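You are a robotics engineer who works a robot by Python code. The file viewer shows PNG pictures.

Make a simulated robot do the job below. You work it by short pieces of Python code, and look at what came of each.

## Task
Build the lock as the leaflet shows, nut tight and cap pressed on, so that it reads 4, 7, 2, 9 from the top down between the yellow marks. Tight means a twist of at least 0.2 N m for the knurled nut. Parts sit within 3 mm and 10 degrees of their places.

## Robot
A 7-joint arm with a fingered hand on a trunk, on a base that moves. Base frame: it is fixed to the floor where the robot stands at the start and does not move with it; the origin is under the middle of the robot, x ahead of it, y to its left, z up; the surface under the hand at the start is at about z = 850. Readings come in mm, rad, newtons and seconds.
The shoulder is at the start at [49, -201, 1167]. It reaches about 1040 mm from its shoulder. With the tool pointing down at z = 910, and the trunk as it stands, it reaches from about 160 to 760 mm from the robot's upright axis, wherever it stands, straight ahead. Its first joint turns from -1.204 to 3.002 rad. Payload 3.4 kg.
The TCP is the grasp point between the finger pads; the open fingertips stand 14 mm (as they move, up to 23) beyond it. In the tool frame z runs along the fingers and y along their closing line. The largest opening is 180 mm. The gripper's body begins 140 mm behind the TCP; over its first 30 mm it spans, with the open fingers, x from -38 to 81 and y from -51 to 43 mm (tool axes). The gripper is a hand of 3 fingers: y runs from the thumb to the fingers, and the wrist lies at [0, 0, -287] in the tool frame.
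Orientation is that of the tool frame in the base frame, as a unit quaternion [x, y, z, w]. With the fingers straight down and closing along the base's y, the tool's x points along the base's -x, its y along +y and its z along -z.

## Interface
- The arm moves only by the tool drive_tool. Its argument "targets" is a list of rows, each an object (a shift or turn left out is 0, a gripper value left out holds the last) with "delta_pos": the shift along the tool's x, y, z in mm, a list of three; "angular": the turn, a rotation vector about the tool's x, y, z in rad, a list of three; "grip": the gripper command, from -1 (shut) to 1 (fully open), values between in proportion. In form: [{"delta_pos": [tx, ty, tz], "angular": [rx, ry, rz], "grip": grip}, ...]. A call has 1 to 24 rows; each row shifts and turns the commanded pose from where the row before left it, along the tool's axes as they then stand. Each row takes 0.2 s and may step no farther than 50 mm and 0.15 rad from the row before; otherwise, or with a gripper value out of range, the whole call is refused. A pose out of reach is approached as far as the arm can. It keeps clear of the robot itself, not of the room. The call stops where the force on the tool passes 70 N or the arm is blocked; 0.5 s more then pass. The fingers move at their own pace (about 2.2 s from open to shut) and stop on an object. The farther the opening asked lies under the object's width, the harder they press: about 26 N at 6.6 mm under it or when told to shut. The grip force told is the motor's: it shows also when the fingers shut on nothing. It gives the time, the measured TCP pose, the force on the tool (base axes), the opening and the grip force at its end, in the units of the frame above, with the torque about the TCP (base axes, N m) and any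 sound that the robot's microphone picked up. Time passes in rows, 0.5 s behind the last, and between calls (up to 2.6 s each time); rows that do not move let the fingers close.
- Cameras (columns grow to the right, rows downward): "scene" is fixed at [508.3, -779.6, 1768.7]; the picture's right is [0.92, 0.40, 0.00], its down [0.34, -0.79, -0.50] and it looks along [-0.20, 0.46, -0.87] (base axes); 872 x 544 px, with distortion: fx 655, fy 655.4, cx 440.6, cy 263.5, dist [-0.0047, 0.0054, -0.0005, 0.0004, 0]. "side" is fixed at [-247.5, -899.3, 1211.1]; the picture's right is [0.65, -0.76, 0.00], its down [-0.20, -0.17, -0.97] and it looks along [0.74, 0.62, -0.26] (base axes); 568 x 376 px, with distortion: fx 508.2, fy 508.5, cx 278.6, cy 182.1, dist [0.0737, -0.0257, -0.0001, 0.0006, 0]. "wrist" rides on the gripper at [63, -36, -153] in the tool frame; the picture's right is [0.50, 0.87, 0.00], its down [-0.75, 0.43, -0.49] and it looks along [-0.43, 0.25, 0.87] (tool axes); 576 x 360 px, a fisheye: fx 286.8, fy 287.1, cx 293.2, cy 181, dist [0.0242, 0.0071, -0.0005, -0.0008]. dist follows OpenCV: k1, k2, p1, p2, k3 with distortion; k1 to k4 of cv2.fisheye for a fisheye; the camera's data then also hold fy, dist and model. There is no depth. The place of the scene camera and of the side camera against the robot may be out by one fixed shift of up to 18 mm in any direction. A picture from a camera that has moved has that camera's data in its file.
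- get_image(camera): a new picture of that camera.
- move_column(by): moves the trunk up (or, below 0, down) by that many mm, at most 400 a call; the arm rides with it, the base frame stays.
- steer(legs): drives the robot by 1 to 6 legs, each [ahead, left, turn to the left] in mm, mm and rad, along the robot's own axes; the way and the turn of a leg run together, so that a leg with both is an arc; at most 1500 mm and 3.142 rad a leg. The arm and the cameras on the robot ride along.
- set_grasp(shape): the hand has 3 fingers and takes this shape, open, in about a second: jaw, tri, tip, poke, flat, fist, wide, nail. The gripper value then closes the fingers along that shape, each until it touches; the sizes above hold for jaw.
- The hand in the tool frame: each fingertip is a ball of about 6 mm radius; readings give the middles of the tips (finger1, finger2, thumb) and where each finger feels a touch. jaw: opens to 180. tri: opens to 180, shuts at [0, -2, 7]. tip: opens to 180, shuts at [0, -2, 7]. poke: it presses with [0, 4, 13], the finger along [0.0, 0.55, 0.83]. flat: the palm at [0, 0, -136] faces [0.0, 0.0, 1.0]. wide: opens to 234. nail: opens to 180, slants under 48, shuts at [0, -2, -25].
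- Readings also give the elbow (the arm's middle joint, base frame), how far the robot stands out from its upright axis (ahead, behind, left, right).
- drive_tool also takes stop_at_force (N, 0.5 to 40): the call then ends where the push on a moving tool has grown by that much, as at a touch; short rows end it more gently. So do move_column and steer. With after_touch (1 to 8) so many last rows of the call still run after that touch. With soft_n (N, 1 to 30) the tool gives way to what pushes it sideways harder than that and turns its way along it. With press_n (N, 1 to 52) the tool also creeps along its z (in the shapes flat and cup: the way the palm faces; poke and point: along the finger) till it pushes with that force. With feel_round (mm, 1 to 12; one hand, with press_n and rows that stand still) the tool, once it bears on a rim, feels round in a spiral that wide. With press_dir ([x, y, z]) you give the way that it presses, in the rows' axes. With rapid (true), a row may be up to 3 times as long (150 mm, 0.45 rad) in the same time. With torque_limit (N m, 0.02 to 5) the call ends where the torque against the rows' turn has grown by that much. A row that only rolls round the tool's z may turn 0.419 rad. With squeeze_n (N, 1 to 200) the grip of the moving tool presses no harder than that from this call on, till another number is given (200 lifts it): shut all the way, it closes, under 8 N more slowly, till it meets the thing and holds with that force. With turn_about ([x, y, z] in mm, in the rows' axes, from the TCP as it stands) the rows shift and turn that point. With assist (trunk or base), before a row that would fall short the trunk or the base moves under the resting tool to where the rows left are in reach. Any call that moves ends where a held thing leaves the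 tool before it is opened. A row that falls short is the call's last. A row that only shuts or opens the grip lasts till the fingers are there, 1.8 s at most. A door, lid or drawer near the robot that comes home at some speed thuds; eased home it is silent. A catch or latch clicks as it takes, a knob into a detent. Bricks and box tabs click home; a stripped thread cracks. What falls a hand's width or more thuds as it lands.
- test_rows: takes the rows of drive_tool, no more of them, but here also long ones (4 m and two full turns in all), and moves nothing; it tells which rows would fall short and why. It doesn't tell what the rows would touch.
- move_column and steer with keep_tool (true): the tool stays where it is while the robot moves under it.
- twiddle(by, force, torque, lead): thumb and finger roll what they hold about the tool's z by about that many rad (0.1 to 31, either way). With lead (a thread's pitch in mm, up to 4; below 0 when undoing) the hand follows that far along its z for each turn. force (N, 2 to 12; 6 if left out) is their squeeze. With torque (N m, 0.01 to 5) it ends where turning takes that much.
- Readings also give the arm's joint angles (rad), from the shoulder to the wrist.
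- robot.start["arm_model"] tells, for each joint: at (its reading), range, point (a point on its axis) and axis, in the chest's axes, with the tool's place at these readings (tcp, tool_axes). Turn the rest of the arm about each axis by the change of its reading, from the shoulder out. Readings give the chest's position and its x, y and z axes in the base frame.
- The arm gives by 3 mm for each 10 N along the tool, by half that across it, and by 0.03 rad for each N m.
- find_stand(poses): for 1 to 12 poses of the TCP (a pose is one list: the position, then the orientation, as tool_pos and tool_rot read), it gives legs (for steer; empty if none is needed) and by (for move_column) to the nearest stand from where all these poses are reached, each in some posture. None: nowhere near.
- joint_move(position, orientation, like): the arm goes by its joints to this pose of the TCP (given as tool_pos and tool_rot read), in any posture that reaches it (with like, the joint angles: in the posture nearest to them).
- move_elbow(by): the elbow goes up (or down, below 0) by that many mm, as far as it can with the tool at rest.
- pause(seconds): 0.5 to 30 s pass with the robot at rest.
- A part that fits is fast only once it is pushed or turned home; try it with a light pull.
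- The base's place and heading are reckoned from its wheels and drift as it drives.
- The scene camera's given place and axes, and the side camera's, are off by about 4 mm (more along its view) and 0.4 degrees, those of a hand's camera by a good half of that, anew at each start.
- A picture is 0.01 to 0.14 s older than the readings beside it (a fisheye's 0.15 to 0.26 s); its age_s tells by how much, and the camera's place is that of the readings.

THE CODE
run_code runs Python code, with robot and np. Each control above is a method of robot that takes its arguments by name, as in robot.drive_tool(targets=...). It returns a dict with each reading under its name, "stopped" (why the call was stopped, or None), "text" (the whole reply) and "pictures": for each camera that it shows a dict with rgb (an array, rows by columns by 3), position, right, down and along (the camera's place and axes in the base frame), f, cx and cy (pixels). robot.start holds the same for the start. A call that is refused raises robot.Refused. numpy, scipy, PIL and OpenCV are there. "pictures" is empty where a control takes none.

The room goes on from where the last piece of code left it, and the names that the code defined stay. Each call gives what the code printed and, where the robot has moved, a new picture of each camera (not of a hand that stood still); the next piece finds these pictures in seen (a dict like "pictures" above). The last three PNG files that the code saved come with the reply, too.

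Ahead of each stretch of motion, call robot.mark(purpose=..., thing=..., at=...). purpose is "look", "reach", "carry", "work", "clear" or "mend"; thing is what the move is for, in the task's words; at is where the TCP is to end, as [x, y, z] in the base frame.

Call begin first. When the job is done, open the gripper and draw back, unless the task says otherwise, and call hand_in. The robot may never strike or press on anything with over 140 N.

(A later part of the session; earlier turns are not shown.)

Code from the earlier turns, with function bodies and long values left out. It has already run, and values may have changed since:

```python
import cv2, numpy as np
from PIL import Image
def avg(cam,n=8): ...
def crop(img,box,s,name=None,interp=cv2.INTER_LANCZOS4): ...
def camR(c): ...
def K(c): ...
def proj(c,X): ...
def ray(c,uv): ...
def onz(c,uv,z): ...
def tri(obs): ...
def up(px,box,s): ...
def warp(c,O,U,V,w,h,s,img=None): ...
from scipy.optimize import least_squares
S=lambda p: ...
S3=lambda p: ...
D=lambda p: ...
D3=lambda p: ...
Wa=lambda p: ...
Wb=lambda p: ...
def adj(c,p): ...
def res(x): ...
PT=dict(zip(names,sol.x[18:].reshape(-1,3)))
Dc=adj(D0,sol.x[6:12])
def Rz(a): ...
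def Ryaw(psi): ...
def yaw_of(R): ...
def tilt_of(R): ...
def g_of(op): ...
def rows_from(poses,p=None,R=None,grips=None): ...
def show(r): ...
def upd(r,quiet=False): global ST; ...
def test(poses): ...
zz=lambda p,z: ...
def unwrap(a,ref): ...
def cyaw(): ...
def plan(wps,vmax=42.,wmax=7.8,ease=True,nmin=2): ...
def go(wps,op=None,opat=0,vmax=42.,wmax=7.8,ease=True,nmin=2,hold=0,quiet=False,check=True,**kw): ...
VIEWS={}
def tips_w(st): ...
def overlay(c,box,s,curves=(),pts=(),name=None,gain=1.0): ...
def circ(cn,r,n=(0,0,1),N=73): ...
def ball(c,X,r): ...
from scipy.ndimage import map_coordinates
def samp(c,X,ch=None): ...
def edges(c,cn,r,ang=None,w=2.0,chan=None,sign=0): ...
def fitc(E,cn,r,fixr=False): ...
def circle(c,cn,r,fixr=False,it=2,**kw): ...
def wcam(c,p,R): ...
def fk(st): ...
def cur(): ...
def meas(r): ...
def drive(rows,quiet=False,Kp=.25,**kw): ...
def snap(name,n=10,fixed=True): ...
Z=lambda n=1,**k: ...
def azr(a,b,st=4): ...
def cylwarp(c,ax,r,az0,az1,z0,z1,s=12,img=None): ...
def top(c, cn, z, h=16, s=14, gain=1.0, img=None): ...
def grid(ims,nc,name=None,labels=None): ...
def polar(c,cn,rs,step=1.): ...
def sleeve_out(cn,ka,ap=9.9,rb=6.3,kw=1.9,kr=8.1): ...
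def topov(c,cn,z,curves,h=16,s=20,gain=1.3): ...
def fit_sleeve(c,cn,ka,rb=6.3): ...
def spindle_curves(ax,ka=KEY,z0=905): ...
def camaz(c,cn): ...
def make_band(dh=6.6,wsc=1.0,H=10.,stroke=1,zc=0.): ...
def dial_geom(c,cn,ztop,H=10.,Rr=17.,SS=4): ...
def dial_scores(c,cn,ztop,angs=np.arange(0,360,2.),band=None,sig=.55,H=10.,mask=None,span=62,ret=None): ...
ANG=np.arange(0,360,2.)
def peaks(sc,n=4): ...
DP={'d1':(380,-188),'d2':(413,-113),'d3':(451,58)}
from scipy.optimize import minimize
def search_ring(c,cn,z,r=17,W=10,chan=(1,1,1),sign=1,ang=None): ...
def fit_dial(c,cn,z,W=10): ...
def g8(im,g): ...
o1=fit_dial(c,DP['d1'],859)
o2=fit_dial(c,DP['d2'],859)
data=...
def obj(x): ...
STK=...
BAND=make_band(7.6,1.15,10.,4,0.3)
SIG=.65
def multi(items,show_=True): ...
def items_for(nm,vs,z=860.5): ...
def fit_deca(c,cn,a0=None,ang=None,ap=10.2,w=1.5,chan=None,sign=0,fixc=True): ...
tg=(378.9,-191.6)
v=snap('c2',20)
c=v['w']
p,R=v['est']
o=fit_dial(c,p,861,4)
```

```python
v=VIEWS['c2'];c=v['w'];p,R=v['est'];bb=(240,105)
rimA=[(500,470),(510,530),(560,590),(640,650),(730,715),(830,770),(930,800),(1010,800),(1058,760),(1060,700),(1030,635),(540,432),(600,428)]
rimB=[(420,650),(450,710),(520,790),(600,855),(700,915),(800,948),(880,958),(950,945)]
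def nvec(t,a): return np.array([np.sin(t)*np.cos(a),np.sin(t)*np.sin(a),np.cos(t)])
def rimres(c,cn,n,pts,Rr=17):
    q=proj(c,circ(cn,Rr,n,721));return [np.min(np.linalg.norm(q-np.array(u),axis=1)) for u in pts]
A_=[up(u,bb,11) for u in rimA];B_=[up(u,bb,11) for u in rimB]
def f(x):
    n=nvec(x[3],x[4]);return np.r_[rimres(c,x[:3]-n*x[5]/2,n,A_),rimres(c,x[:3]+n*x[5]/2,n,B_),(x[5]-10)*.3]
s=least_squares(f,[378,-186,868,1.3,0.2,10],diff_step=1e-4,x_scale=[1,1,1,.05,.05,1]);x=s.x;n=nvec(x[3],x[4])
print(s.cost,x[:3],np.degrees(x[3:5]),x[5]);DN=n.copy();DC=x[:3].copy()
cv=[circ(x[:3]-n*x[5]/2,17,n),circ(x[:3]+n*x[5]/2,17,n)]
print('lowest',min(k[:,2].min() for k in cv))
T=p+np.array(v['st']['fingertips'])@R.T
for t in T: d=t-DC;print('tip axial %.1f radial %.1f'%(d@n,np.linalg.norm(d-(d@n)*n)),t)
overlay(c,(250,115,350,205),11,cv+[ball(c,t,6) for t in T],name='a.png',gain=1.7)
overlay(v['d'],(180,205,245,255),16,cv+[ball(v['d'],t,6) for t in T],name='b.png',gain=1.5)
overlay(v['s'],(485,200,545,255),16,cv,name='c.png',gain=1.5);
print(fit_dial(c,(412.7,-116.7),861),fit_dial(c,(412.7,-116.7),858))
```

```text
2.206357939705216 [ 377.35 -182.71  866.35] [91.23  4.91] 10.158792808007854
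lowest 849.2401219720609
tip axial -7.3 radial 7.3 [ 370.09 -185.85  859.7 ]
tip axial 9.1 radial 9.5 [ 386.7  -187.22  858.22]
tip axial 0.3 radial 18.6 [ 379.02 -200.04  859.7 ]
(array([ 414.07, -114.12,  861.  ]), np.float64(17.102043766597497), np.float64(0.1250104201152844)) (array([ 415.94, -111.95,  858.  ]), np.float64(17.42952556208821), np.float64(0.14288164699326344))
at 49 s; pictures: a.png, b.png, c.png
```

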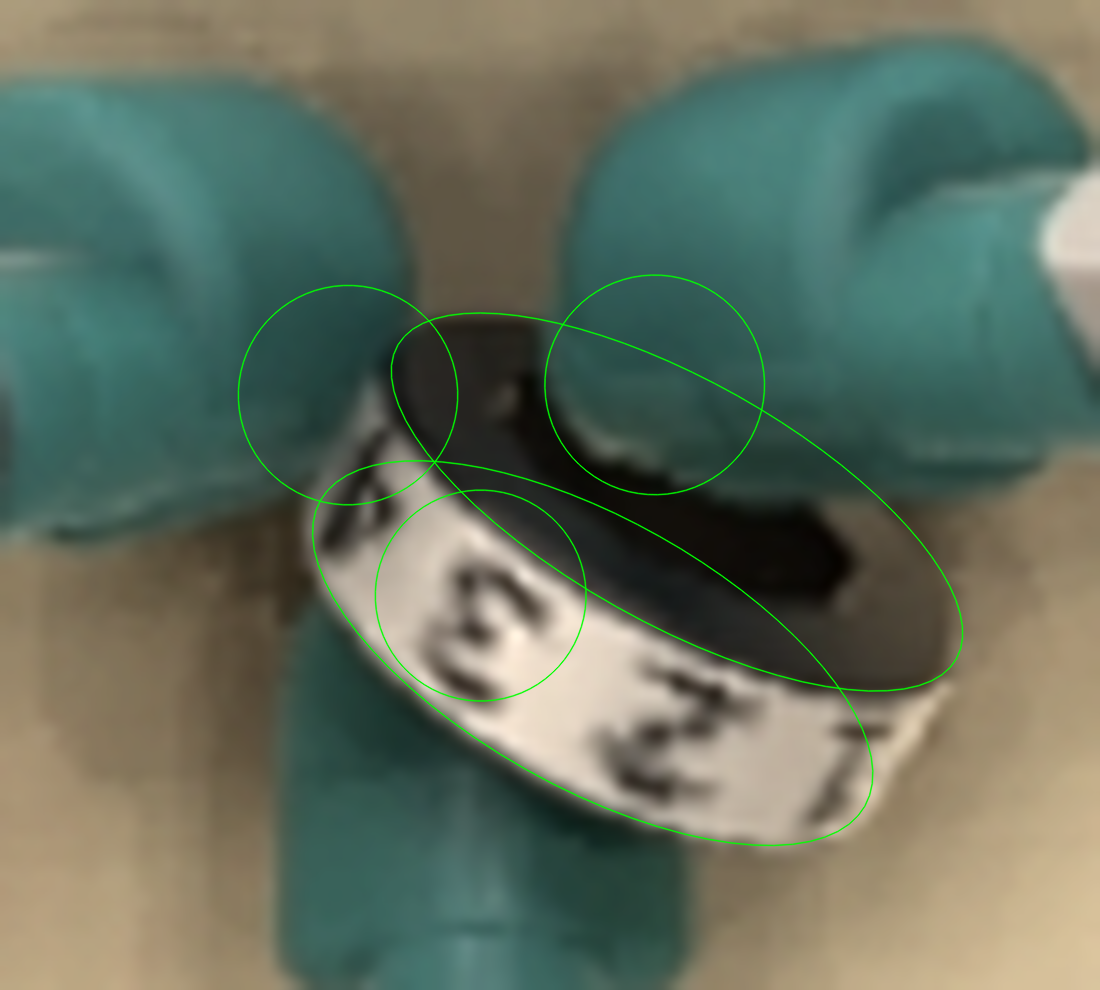

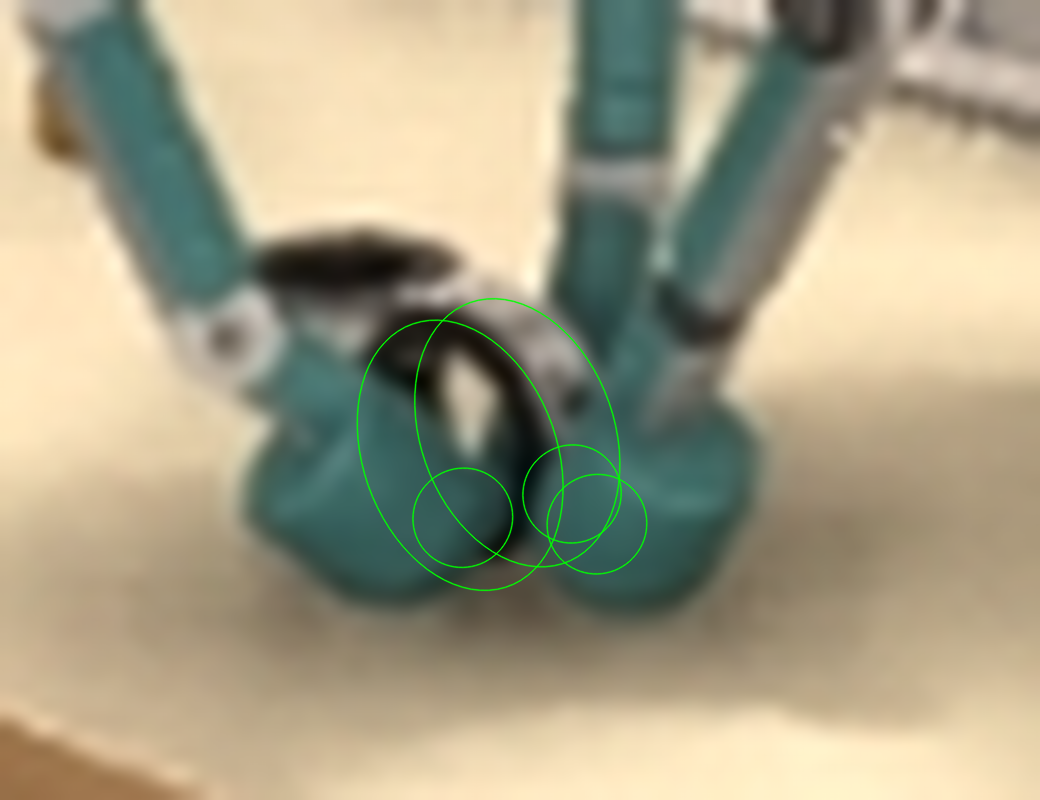

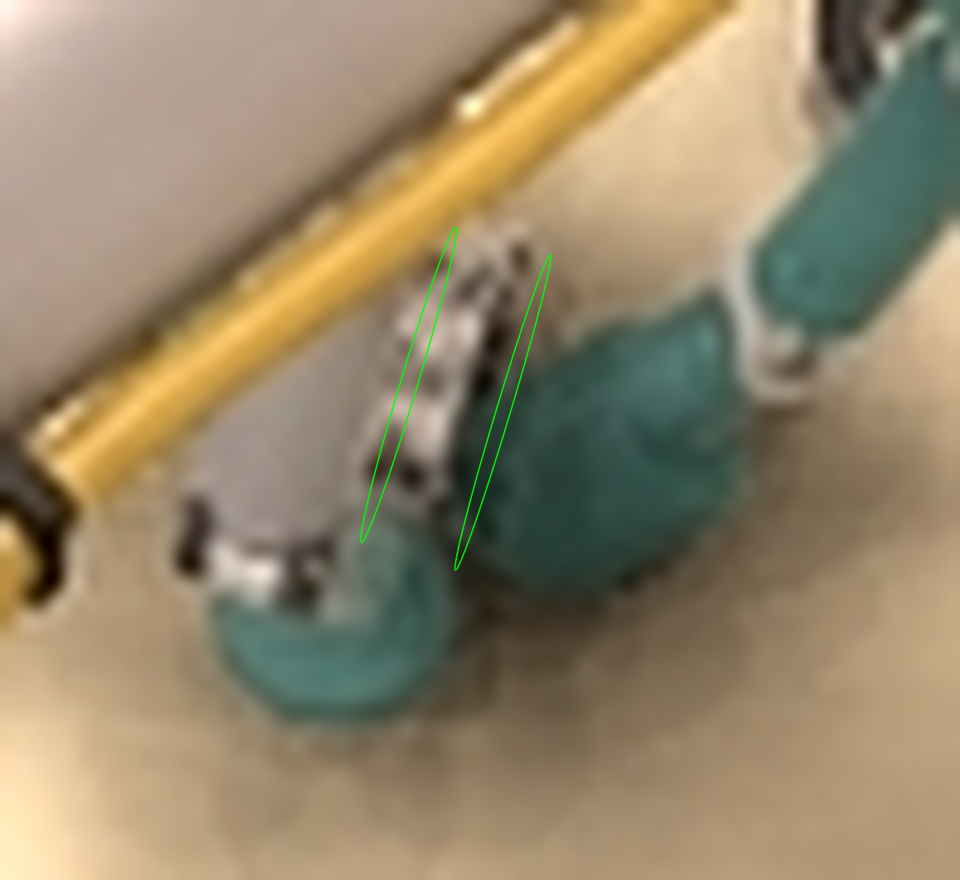

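```python
robot.mark(purpose='mend',thing='dial for the 9',at=[379,-192,864])
r=drive(Z(5),press_n=2)
r=drive(Z(2,grip=g_of(16)))
v=snap('c3');crop(g8(v['w']['rgb'],1.7),(240,105,350,205),10,'a.png');crop(g8(v['d']['rgb'],1.5),(180,205,245,255),14,'b.png')
```

```text
t 50.3 pos [379.1, -191.6, 865.5] yaw 0.2 tilt [0.11 0.23] F [0.5, 0.4, 2.2] T [0.02, -0.01, -0.02] op 10.9 gf 12.0 stop None
   tips [[7.4, 5.9, 6.1], [-7.4, 4.7, 6.1], [-0.1, -8.4, 5.7]] q [1.627, 1.075, -1.566, 2.22, -1.607, 1.559, 2.714]
   | mean force: [-0.05, 0.28, 2.51]
   | touch: [[6.2, 4.3, 9.7], [-5.8, 3.7, 8.0], [0.0, -6.0, 5.6]]
   | joints allow a turn about the tool's z of: [0.175, -5.585]
   est [ 379.1 -191.6  865.5] dev [0.2  0.04 0.09]
t 51.3 pos [379.1, -192.0, 864.7] yaw 0.2 tilt [0.11 0.11] F [-0.5, 0.0, 0.0] T [0.0, 0.0, -0.02] op 15.4 gf 0.0 stop None
   tips [[10.9, 4.7, 5.7], [-9.6, 7.3, 5.6], [-0.5, -12.9, 7.4]] q [1.625, 1.075, -1.567, 2.22, -1.609, 1.559, 2.714]
   | mean force: [0.27, 0.01, 1.66]
   | touch: [[5.6, 6.1, 9.3], [-4.9, 5.2, 8.6], -]
   | joints allow a turn about the tool's z of: [0.175, -5.585]
   est [ 379.1 -191.7  865.3] dev [ 0.  -0.4 -0.8]
at 51 s; pictures: scene, wrist, side, a.png, b.png
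```

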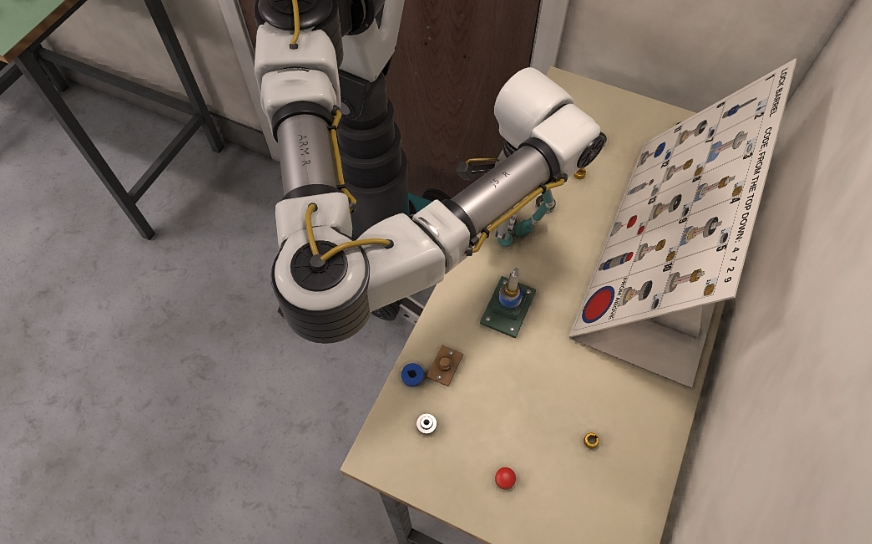

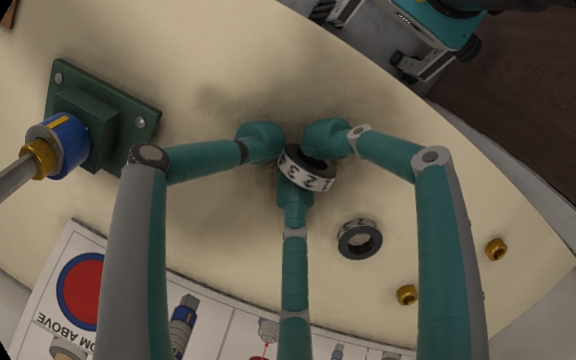

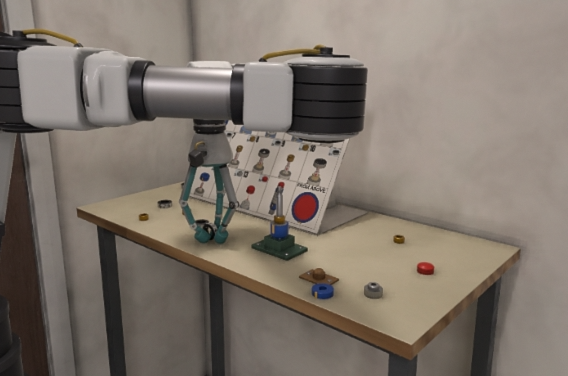

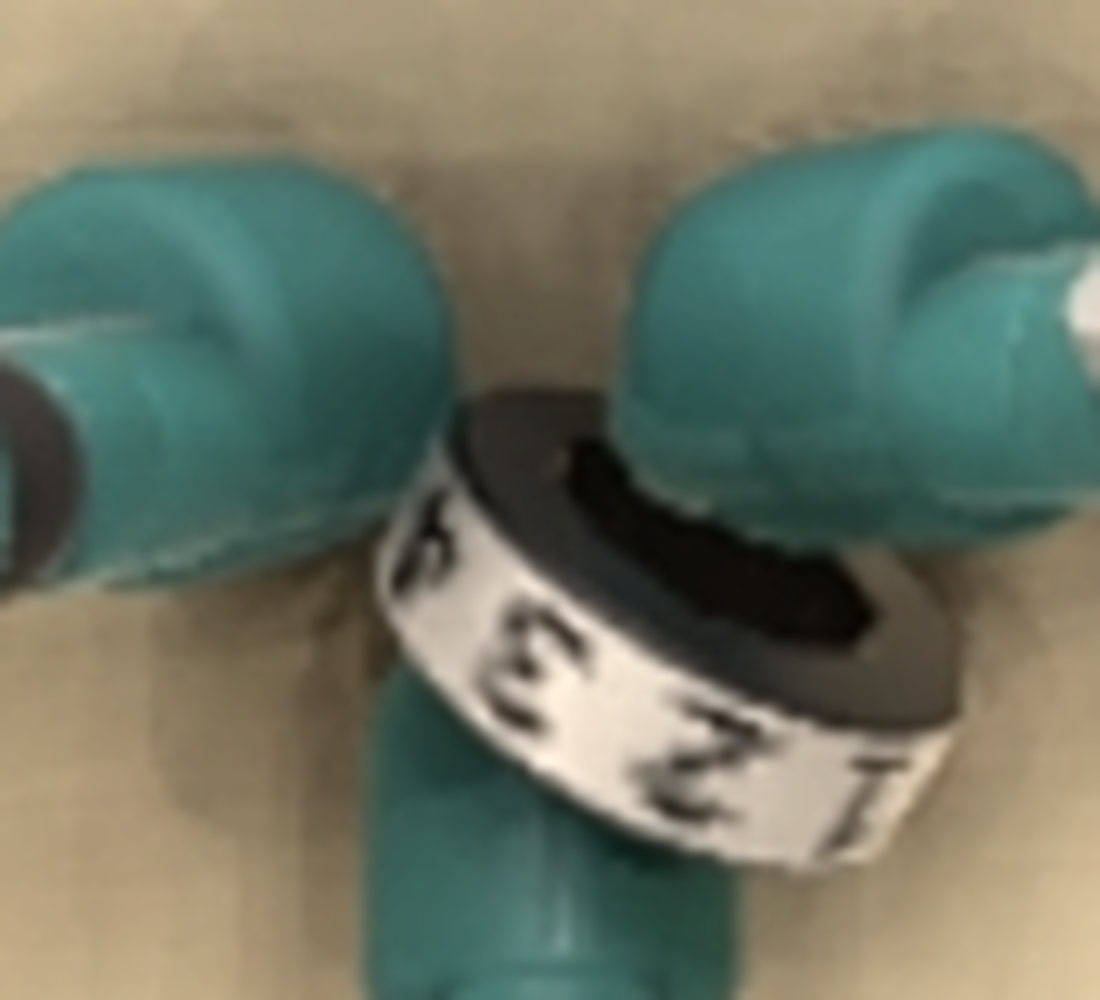

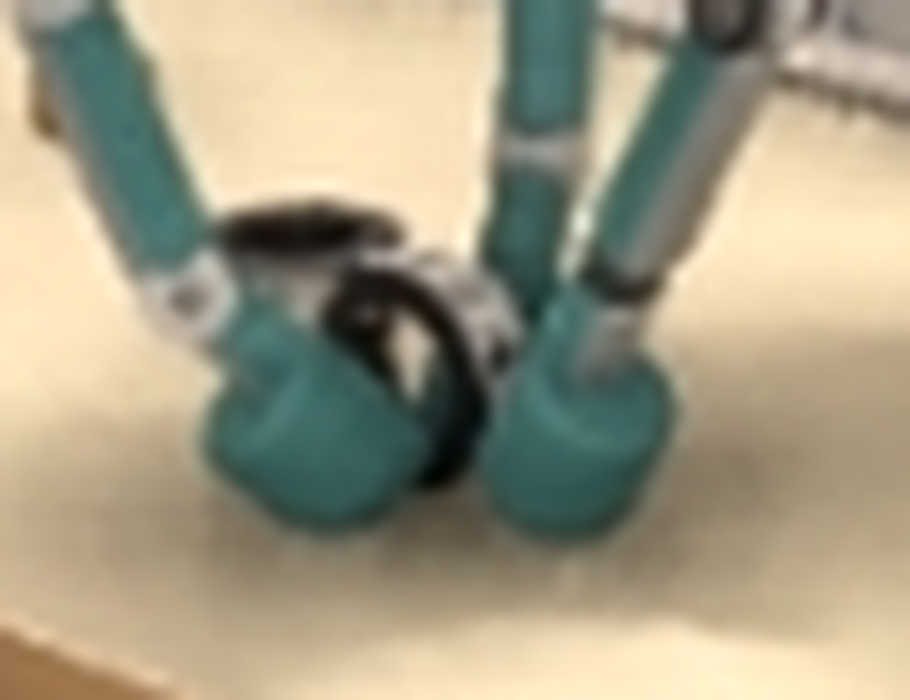

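```python
r=drive(Z(1,grip=g_of(22))+Z(2,grip=g_of(70)))
v=snap('c4');crop(g8(v['w']['rgb'],1.7),(210,95,390,235),7,'a.png');crop(g8(v['d']['rgb'],1.5),(170,195,255,255),12,'b.png')
```

```text
t 52.9 pos [377.6, -191.1, 865.5] yaw 0.2 tilt [0.11 0.11] F [0.3, -1.1, 0.3] T [0.0, -0.01, -0.01] op 69.0 gf 0.0 stop None
   tips [[35.9, 21.2, 7.0], [-35.4, 20.2, 8.1], [-0.5, -41.1, 8.0]] q [1.625, 1.075, -1.567, 2.22, -1.609, 1.559, 2.716]
   | mean force: [-0.16, -0.11, 0.22]
   | joints allow a turn about the tool's z of: [0.175, -5.585]
   est [ 378.73 -191.55  865.35] dev [-1.5  0.6  0.2]
at 53 s; pictures: scene, wrist, side, a.png, b.png
```

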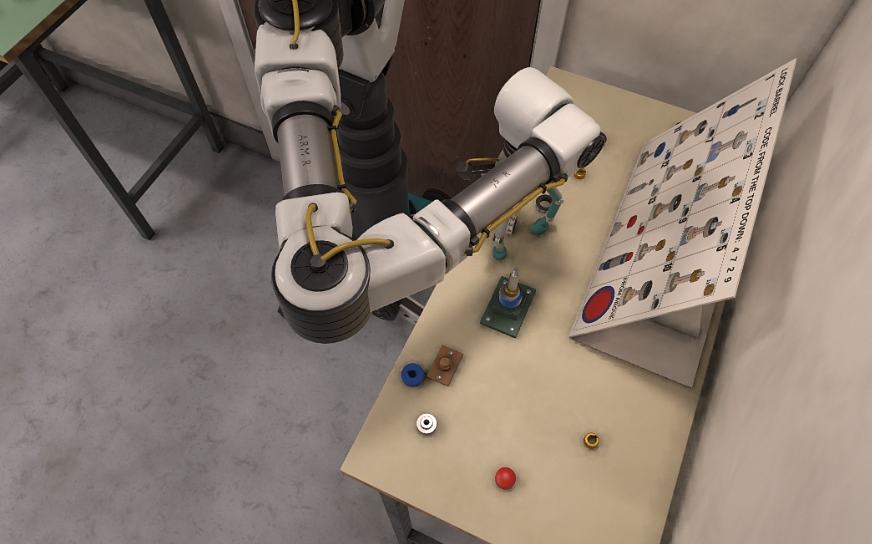

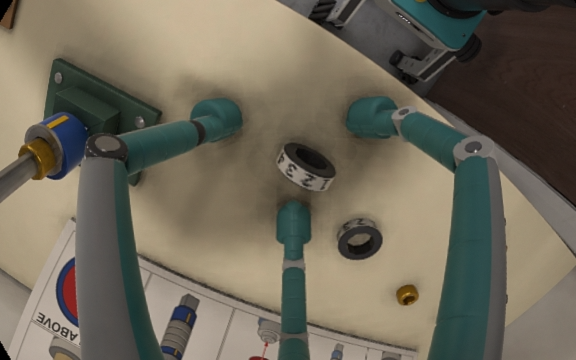

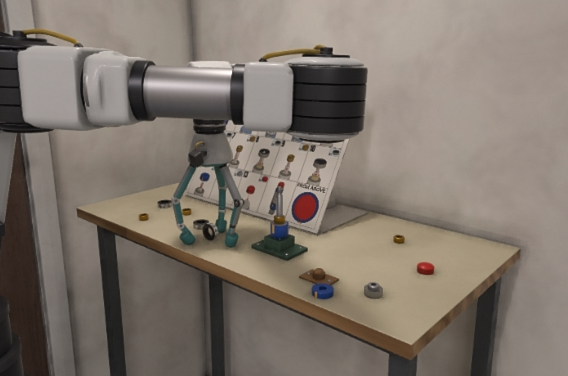

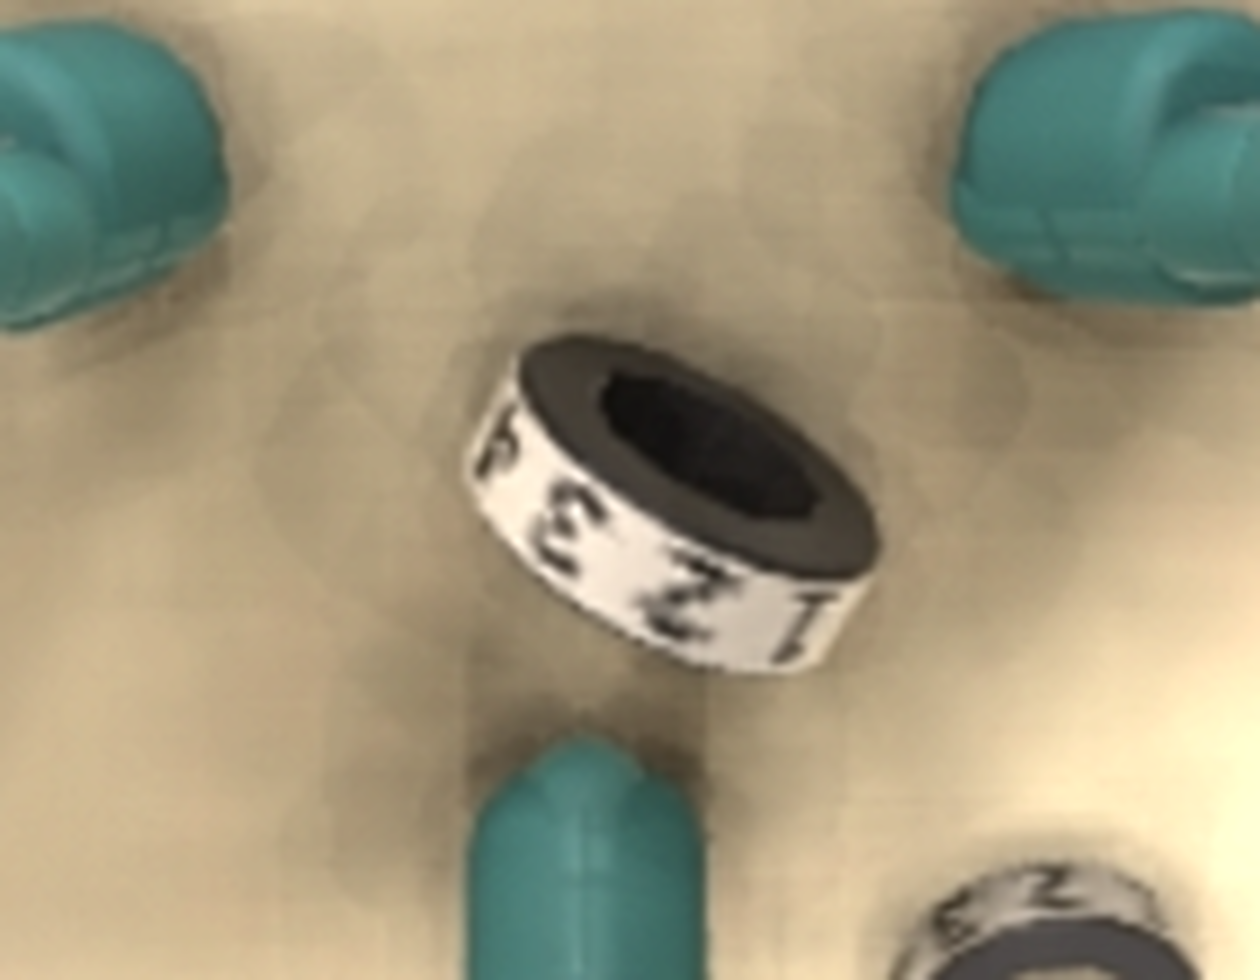

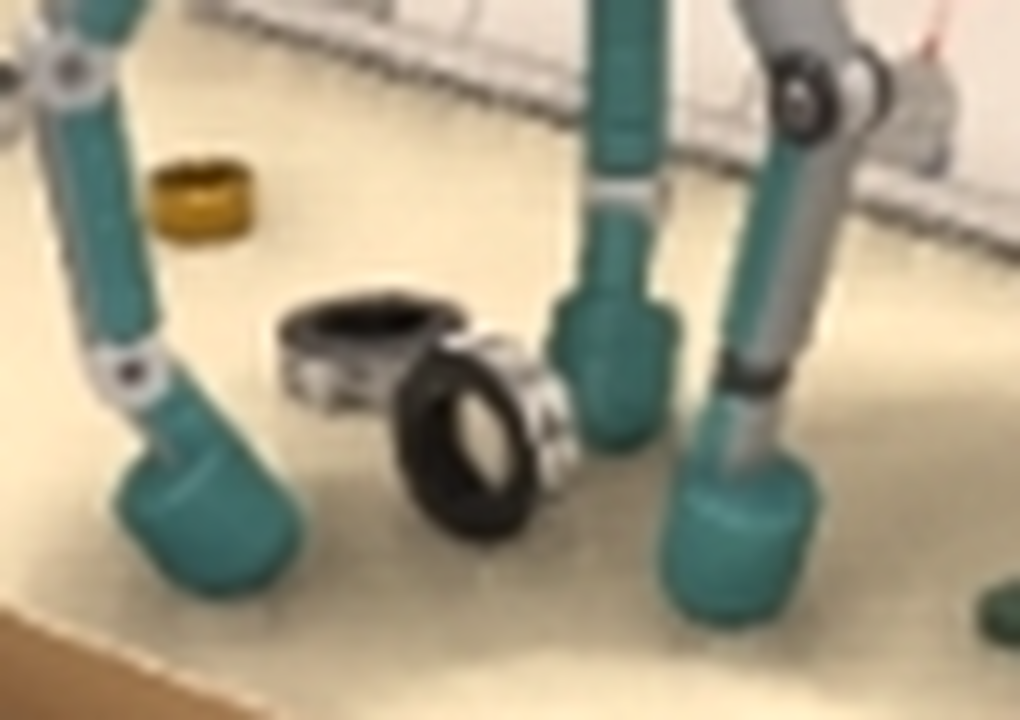

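```python
v=VIEWS['c4'];c=v['w'];p,R=v['est'];bb=(210,95)
rimA=[(519,375),(535,420),(600,485),(700,545),(790,577),(850,578),(880,545),(860,490),(790,422),(700,367),(620,338),(560,337)]
rimB=[(464,465),(490,520),(560,590),(640,642),(720,670),(790,673)]
A_=[up(u,bb,7) for u in rimA];B_=[up(u,bb,7) for u in rimB]
s=least_squares(f,[378,-183,866,1.57,0.1,10],diff_step=1e-4,x_scale=[1,1,1,.05,.05,1]);x=s.x;n=nvec(x[3],x[4])
print(s.cost,x[:3],np.degrees(x[3:5]),x[5]);DN=n.copy();DC=x[:3].copy()
cv=[circ(x[:3]-n*x[5]/2,17,n),circ(x[:3]+n*x[5]/2,17,n)]
overlay(c,(260,125,350,205),11,cv,name='a.png',gain=1.7);
import subprocess;print(subprocess.run('find / -iname "*.ttf" 2>/dev/null | head -20',shell=True,capture_output=True,text=True).stdout)
```

```text
0.6781421953911619 [ 376.83 -183.87  867.23] [91.62  3.91] 9.610253921076005
at 53 s; pictures: a.png
```

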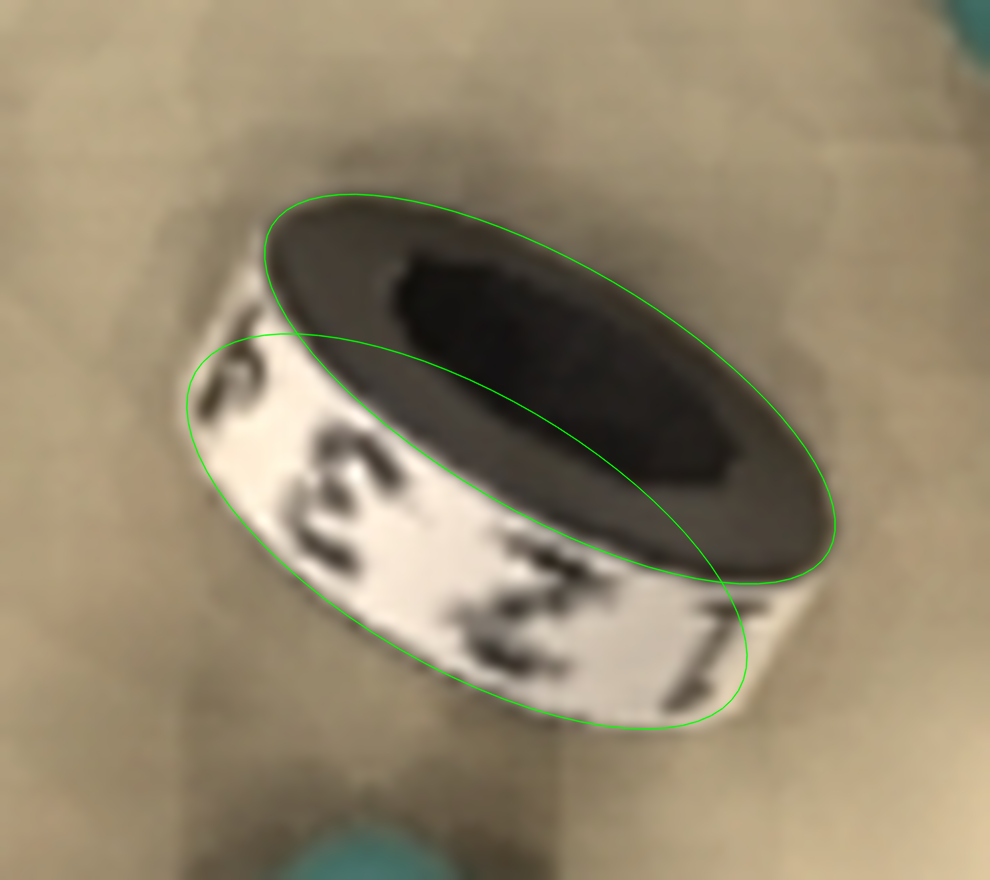

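```python
nh=np.array([DN[0],DN[1],0]);nh/=np.linalg.norm(nh)
off=Ryaw(0)@np.array([-35.4,20.2,8.0])
s0=zz(DC,880)+nh*15.5-off;s1=s0-nh*19.5
print(s0,s1)
robot.mark(purpose='mend',thing='dial for the 9',at=[float(a) for a in s1])
poses=plan([(s0,0)],vmax=14)[0]
poses+=[(s0+(s1-s0)*k/7,Ryaw(0)) for k in range(1,8)]
poses+=[poses[-1]]*2
r=drive(rows_from(poses))
v=snap('c5',16);crop(g8(v['w']['rgb'],1.7),(210,80,390,220),7,'a.png');crop(g8(v['d']['rgb'],1.5),(150,195,255,260),10,'b.png')
```

```text
[ 356.9  -203.02  888.  ] [ 337.44 -204.34  888.  ]
t 55.6 pos [336.8, -205.1, 888.5] yaw 0.2 tilt [0.11 0.11] F [-0.5, 0.3, -0.1] T [0.0, 0.03, -0.01] op 69.0 gf 0.0 stop None
   tips [[35.9, 21.2, 7.0], [-35.4, 20.2, 8.1], [-0.5, -41.1, 8.0]] q [1.651, 1.162, -1.529, 2.344, -1.559, 1.597, 2.751]
   | mean force: [-0.29, -0.13, -0.05]
   | joints allow a turn about the tool's z of: [0.175, -5.76]
   est [ 337.28 -204.53  888.12] dev [-0.64 -0.76  0.5 ]
at 56 s; pictures: scene, wrist, side, a.png, b.png
```

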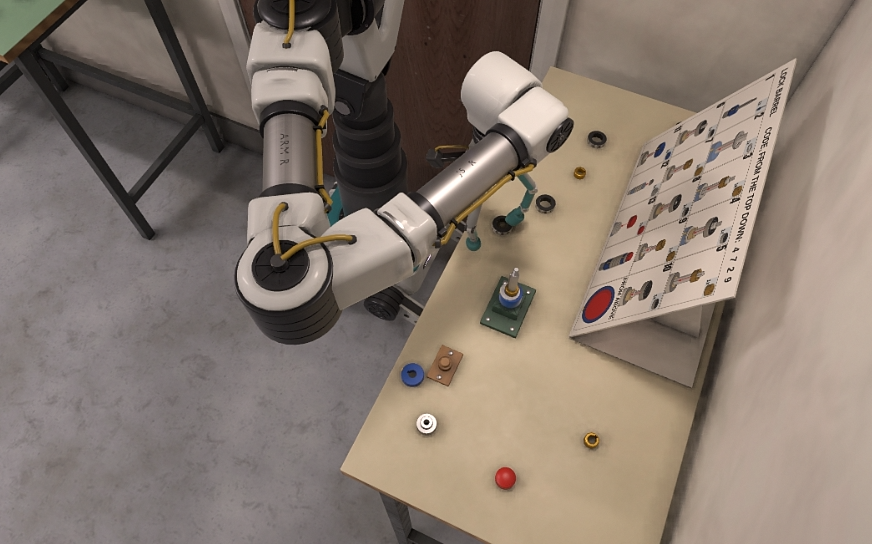

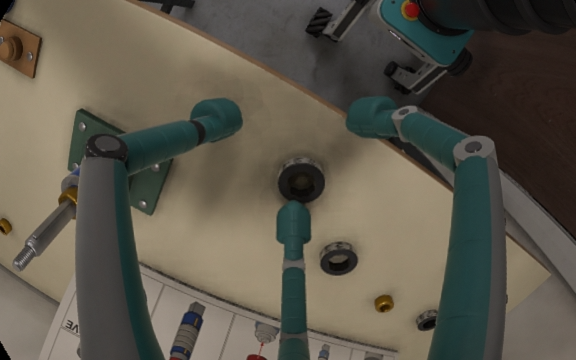

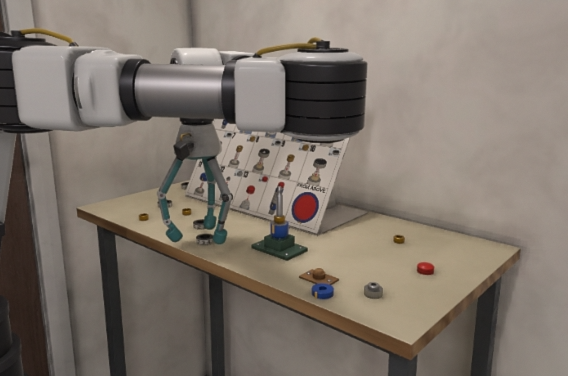

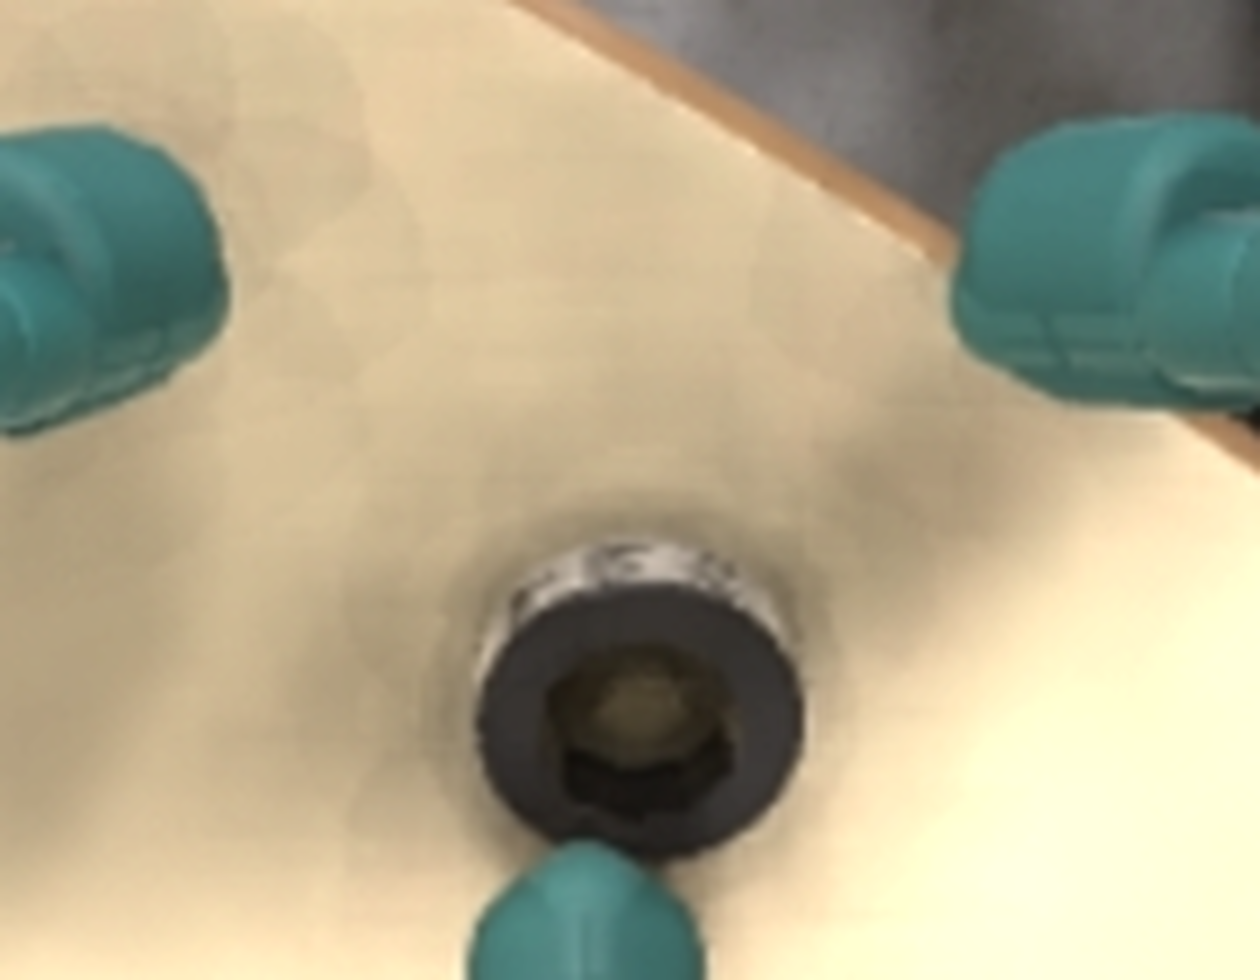

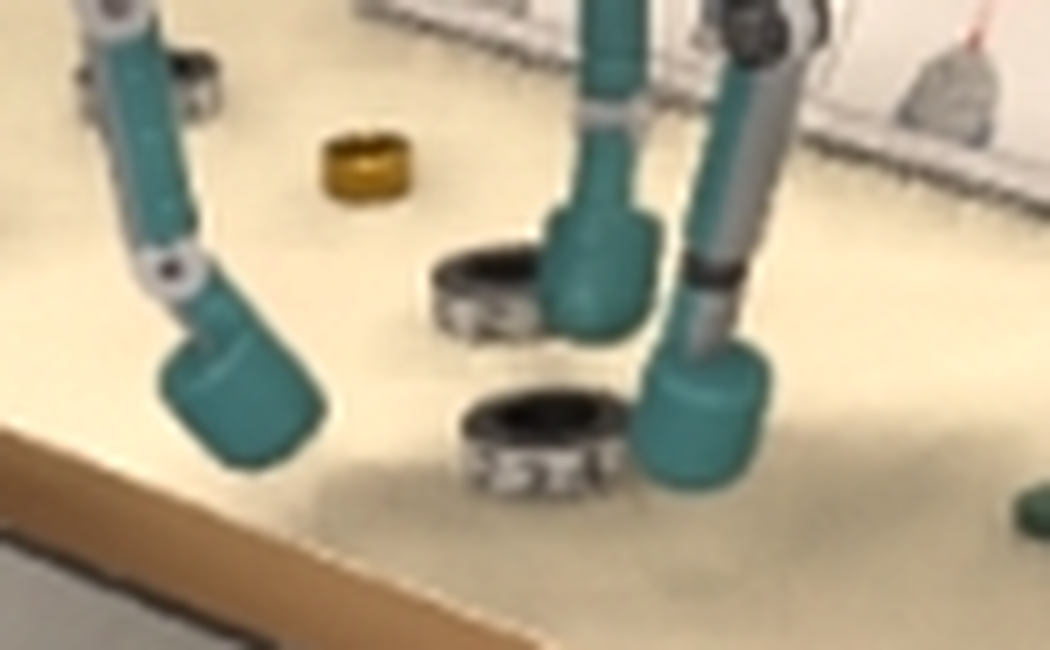

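```python
v=VIEWS['c5'];c=v['w']
o=fit_dial(c,onz(c,up((640,725),(210,80),7),860),860);print(o,fit_deca(c,o[0]))
Image.fromarray(g8(cylwarp(c,o[0],17,130,310,848,862,20),1.8)).save('a.png')
print('upright',peaks(dial_scores(c,o[0],860,sig=SIG,H=9.6)))
print('upside down',peaks(dial_scores(c,o[0],860,band=BAND[::-1,::-1].copy(),sig=SIG,H=9.6)))
o2=fit_dial(c,(413,-114),860);print(o2,peaks(dial_scores(c,o2[0],860,sig=SIG,H=9.6)))
crop(g8(c['rgb'],2),(270,150,335,210),14,'b.png');
```

```text
(array([ 362.02, -183.75,  860.  ]), np.float64(17.144434648984667), np.float64(0.0981413483703264)) (np.float64(4.0533083870252815), array([10.39,  0.32,  0.31]), np.float64(0.16235010964030097))
upright [(112.0, 0.78), (148.0, 0.71), (256.0, 0.69), (328.0, 0.68)]
upside down [(330.0, 0.72), (184.0, 0.72), (76.0, 0.72), (220.0, 0.7)]
(array([ 415.18, -112.49,  860.  ]), np.float64(17.14365299640906), np.float64(0.14933735472690302)) [(140.0, 0.75), (104.0, 0.64), (284.0, 0.63), (358.0, 0.62)]
at 56 s; pictures: a.png, b.png
```

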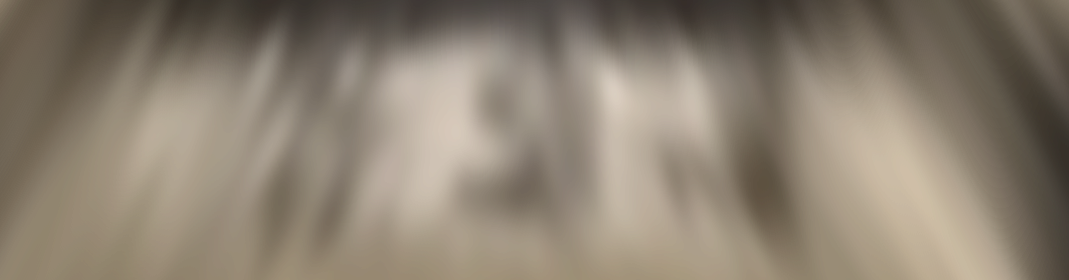

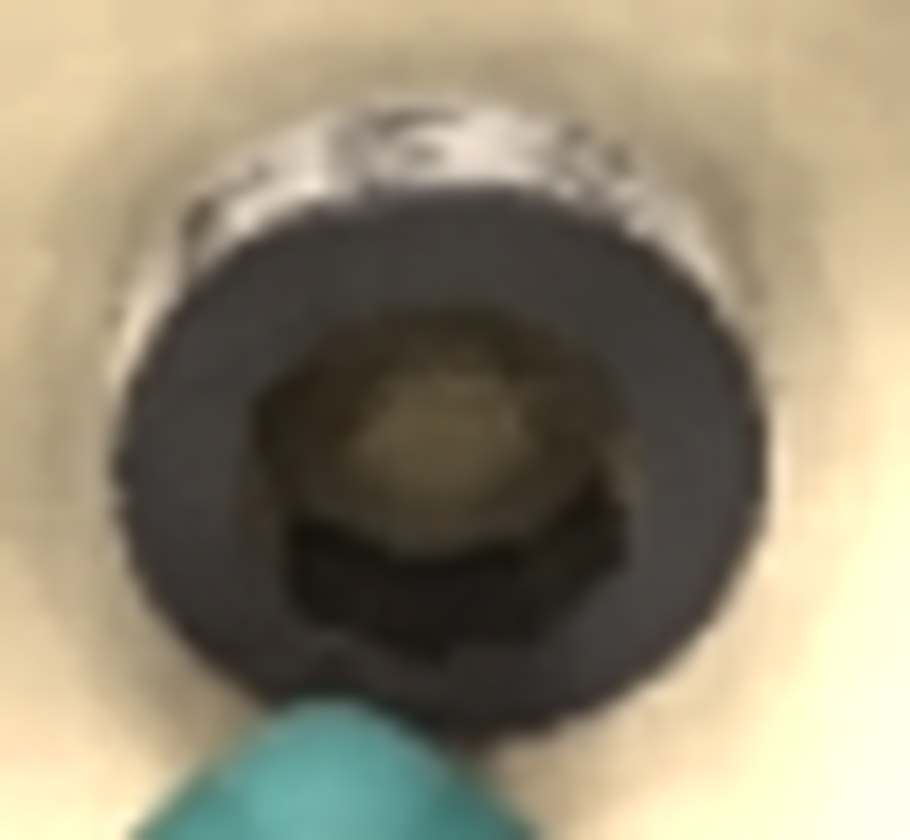

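```python
robot.mark(purpose='reach',thing='dial for the 9',at=[362,-184,832])
upd(robot.set_grasp(shape='nail'),True)
tg=np.array([362.0,-183.75])-(Ryaw(0)@[.5,.5,0])[:2]
poses=plan([(zz(tg,872),0)],vmax=5)[0]
rows=rows_from(poses,grips=[g_of(45)]*len(poses));print(len(rows))
r=drive(rows)
```

```text
9
t 58.9 pos [360.4, -184.3, 871.7] yaw 0.2 tilt [0.11 0.11] F [-0.2, 0.5, -0.2] T [0.01, 0.04, 0.02] op 52.8 gf 4.5 stop None
   tips [[24.4, 13.6, -19.2], [-24.1, 14.5, -19.2], [0.5, -28.8, -18.7]] q [1.618, 1.066, -1.541, 2.269, -1.6, 1.578, 2.772]
   | joints allow a turn about the tool's z of: [0.175, -5.76]
   est [ 361.98 -184.26  871.92] dev [-2.1  -0.05 -0.3 ]
at 59 s; pictures: scene, wrist, side
```

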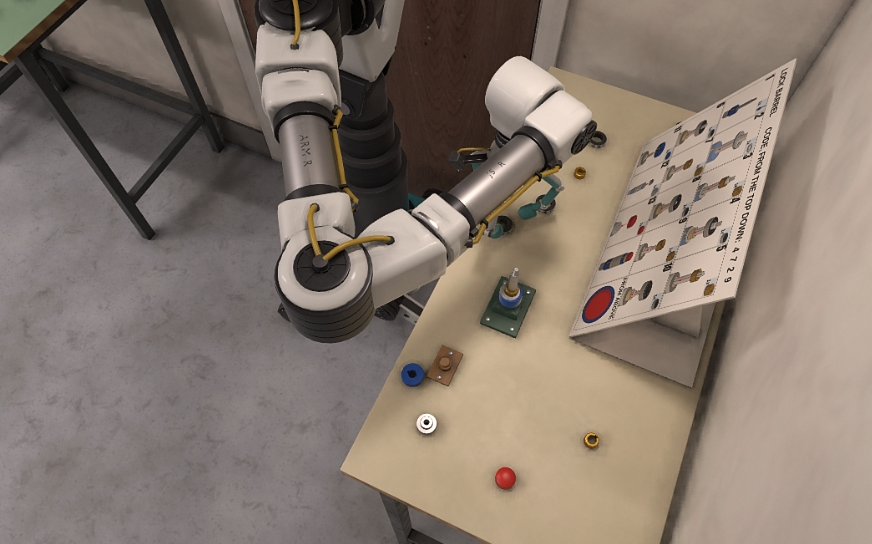

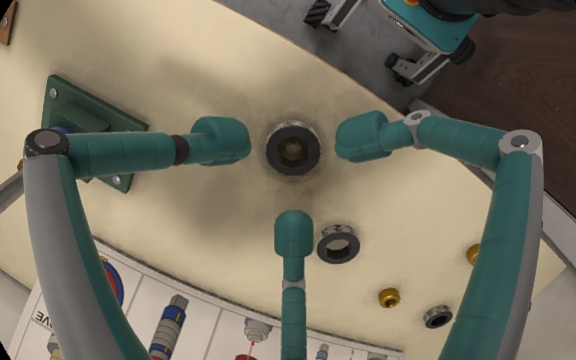

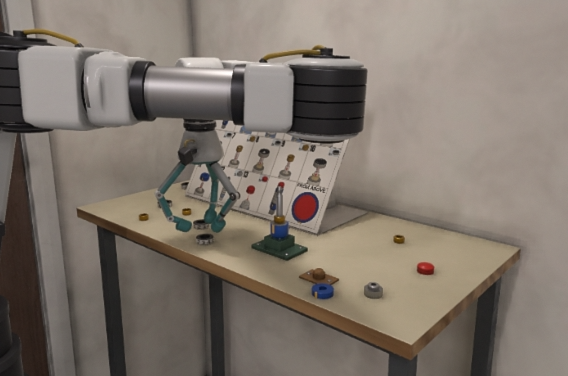

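```python
v=snap('c6');c=v['w'];p,R=v['est']
o=fit_dial(c,p,860,6);print(o,R.T@(o[0]-p))
tg=(0.5*(o[0][:2]+np.array([362.0,-183.75])))-(R@[.5,.5,0])[:2]
go([(zz(tg,858),0),(zz(tg,834.5),0)],vmax=12)
r=drive(Z(5),press_n=3)
v=snap('c7');c=v['w'];p,R=v['est']
o=fit_dial(c,p,p[2]+27.5,5);print(o,R.T@(o[0]-p),fit_deca(c,o[0]),peaks(dial_scores(c,o[0],o[0][2],sig=SIG,H=9.6)))
crop(g8(c['rgb'],1.8),(225,120,365,240),9,'a.png');
```

```text
(array([ 361.59, -185.07,  860.  ]), np.float64(17.202415686034193), np.float64(0.10405245912654237)) [ 0.39 -0.81 11.92]
t 60.6 pos [362.3, -183.4, 834.6] yaw -0.3 tilt [-0.23 -0.23] F [0.0, 0.4, 0.3] T [0.0, -0.02, 0.02] op 44.0 gf 0.1 stop None
   tips [[23.8, 14.1, -24.4], [-25.4, 14.5, -24.4], [-0.1, -28.8, -24.1]] q [1.564, 1.054, -1.599, 2.251, -1.682, 1.524, 2.777]
   | joints allow a turn about the tool's z of: [0.175, -5.76]
   est [ 362.3  -184.53  834.52] dev [0.   1.51 0.1 ]
t 62.2 pos [361.5, -184.9, 831.0] yaw -0.2 tilt [-0.23 -0.46] F [0.9, -1.0, 4.4] T [-0.04, -0.01, 0.04] op 45.5 gf 0.1 stop None
   tips [[25.2, 14.3, -24.9], [-25.4, 14.5, -24.4], [-0.1, -28.8, -24.1]] q [1.557, 1.054, -1.602, 2.25, -1.691, 1.52, 2.777]
   | mean force: [0.49, -0.27, 1.89]
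   | touch: [[20.3, 15.4, -18.2], [-21.2, 14.4, -18.1], [-0.5, -28.5, -18.2]]
   | joints allow a turn about the tool's z of: [0.175, -5.76]
   est [ 361.5 -184.9  831. ] dev [-0.8  -0.37 -3.52]
(array([ 361.39, -184.96,  858.5 ]), np.float64(17.35352311262626), np.float64(0.10686850383502744)) [  0.15  -0.14 -27.5 ] (np.float64(4.3284381753780545), array([10.6 ,  0.61,  0.29]), np.float64(0.10234513904671413)) [(112.0, 0.69), (148.0, 0.64), (292.0, 0.61), (4.0, 0.59)]
at 62 s; pictures: scene, wrist, side, a.png
```

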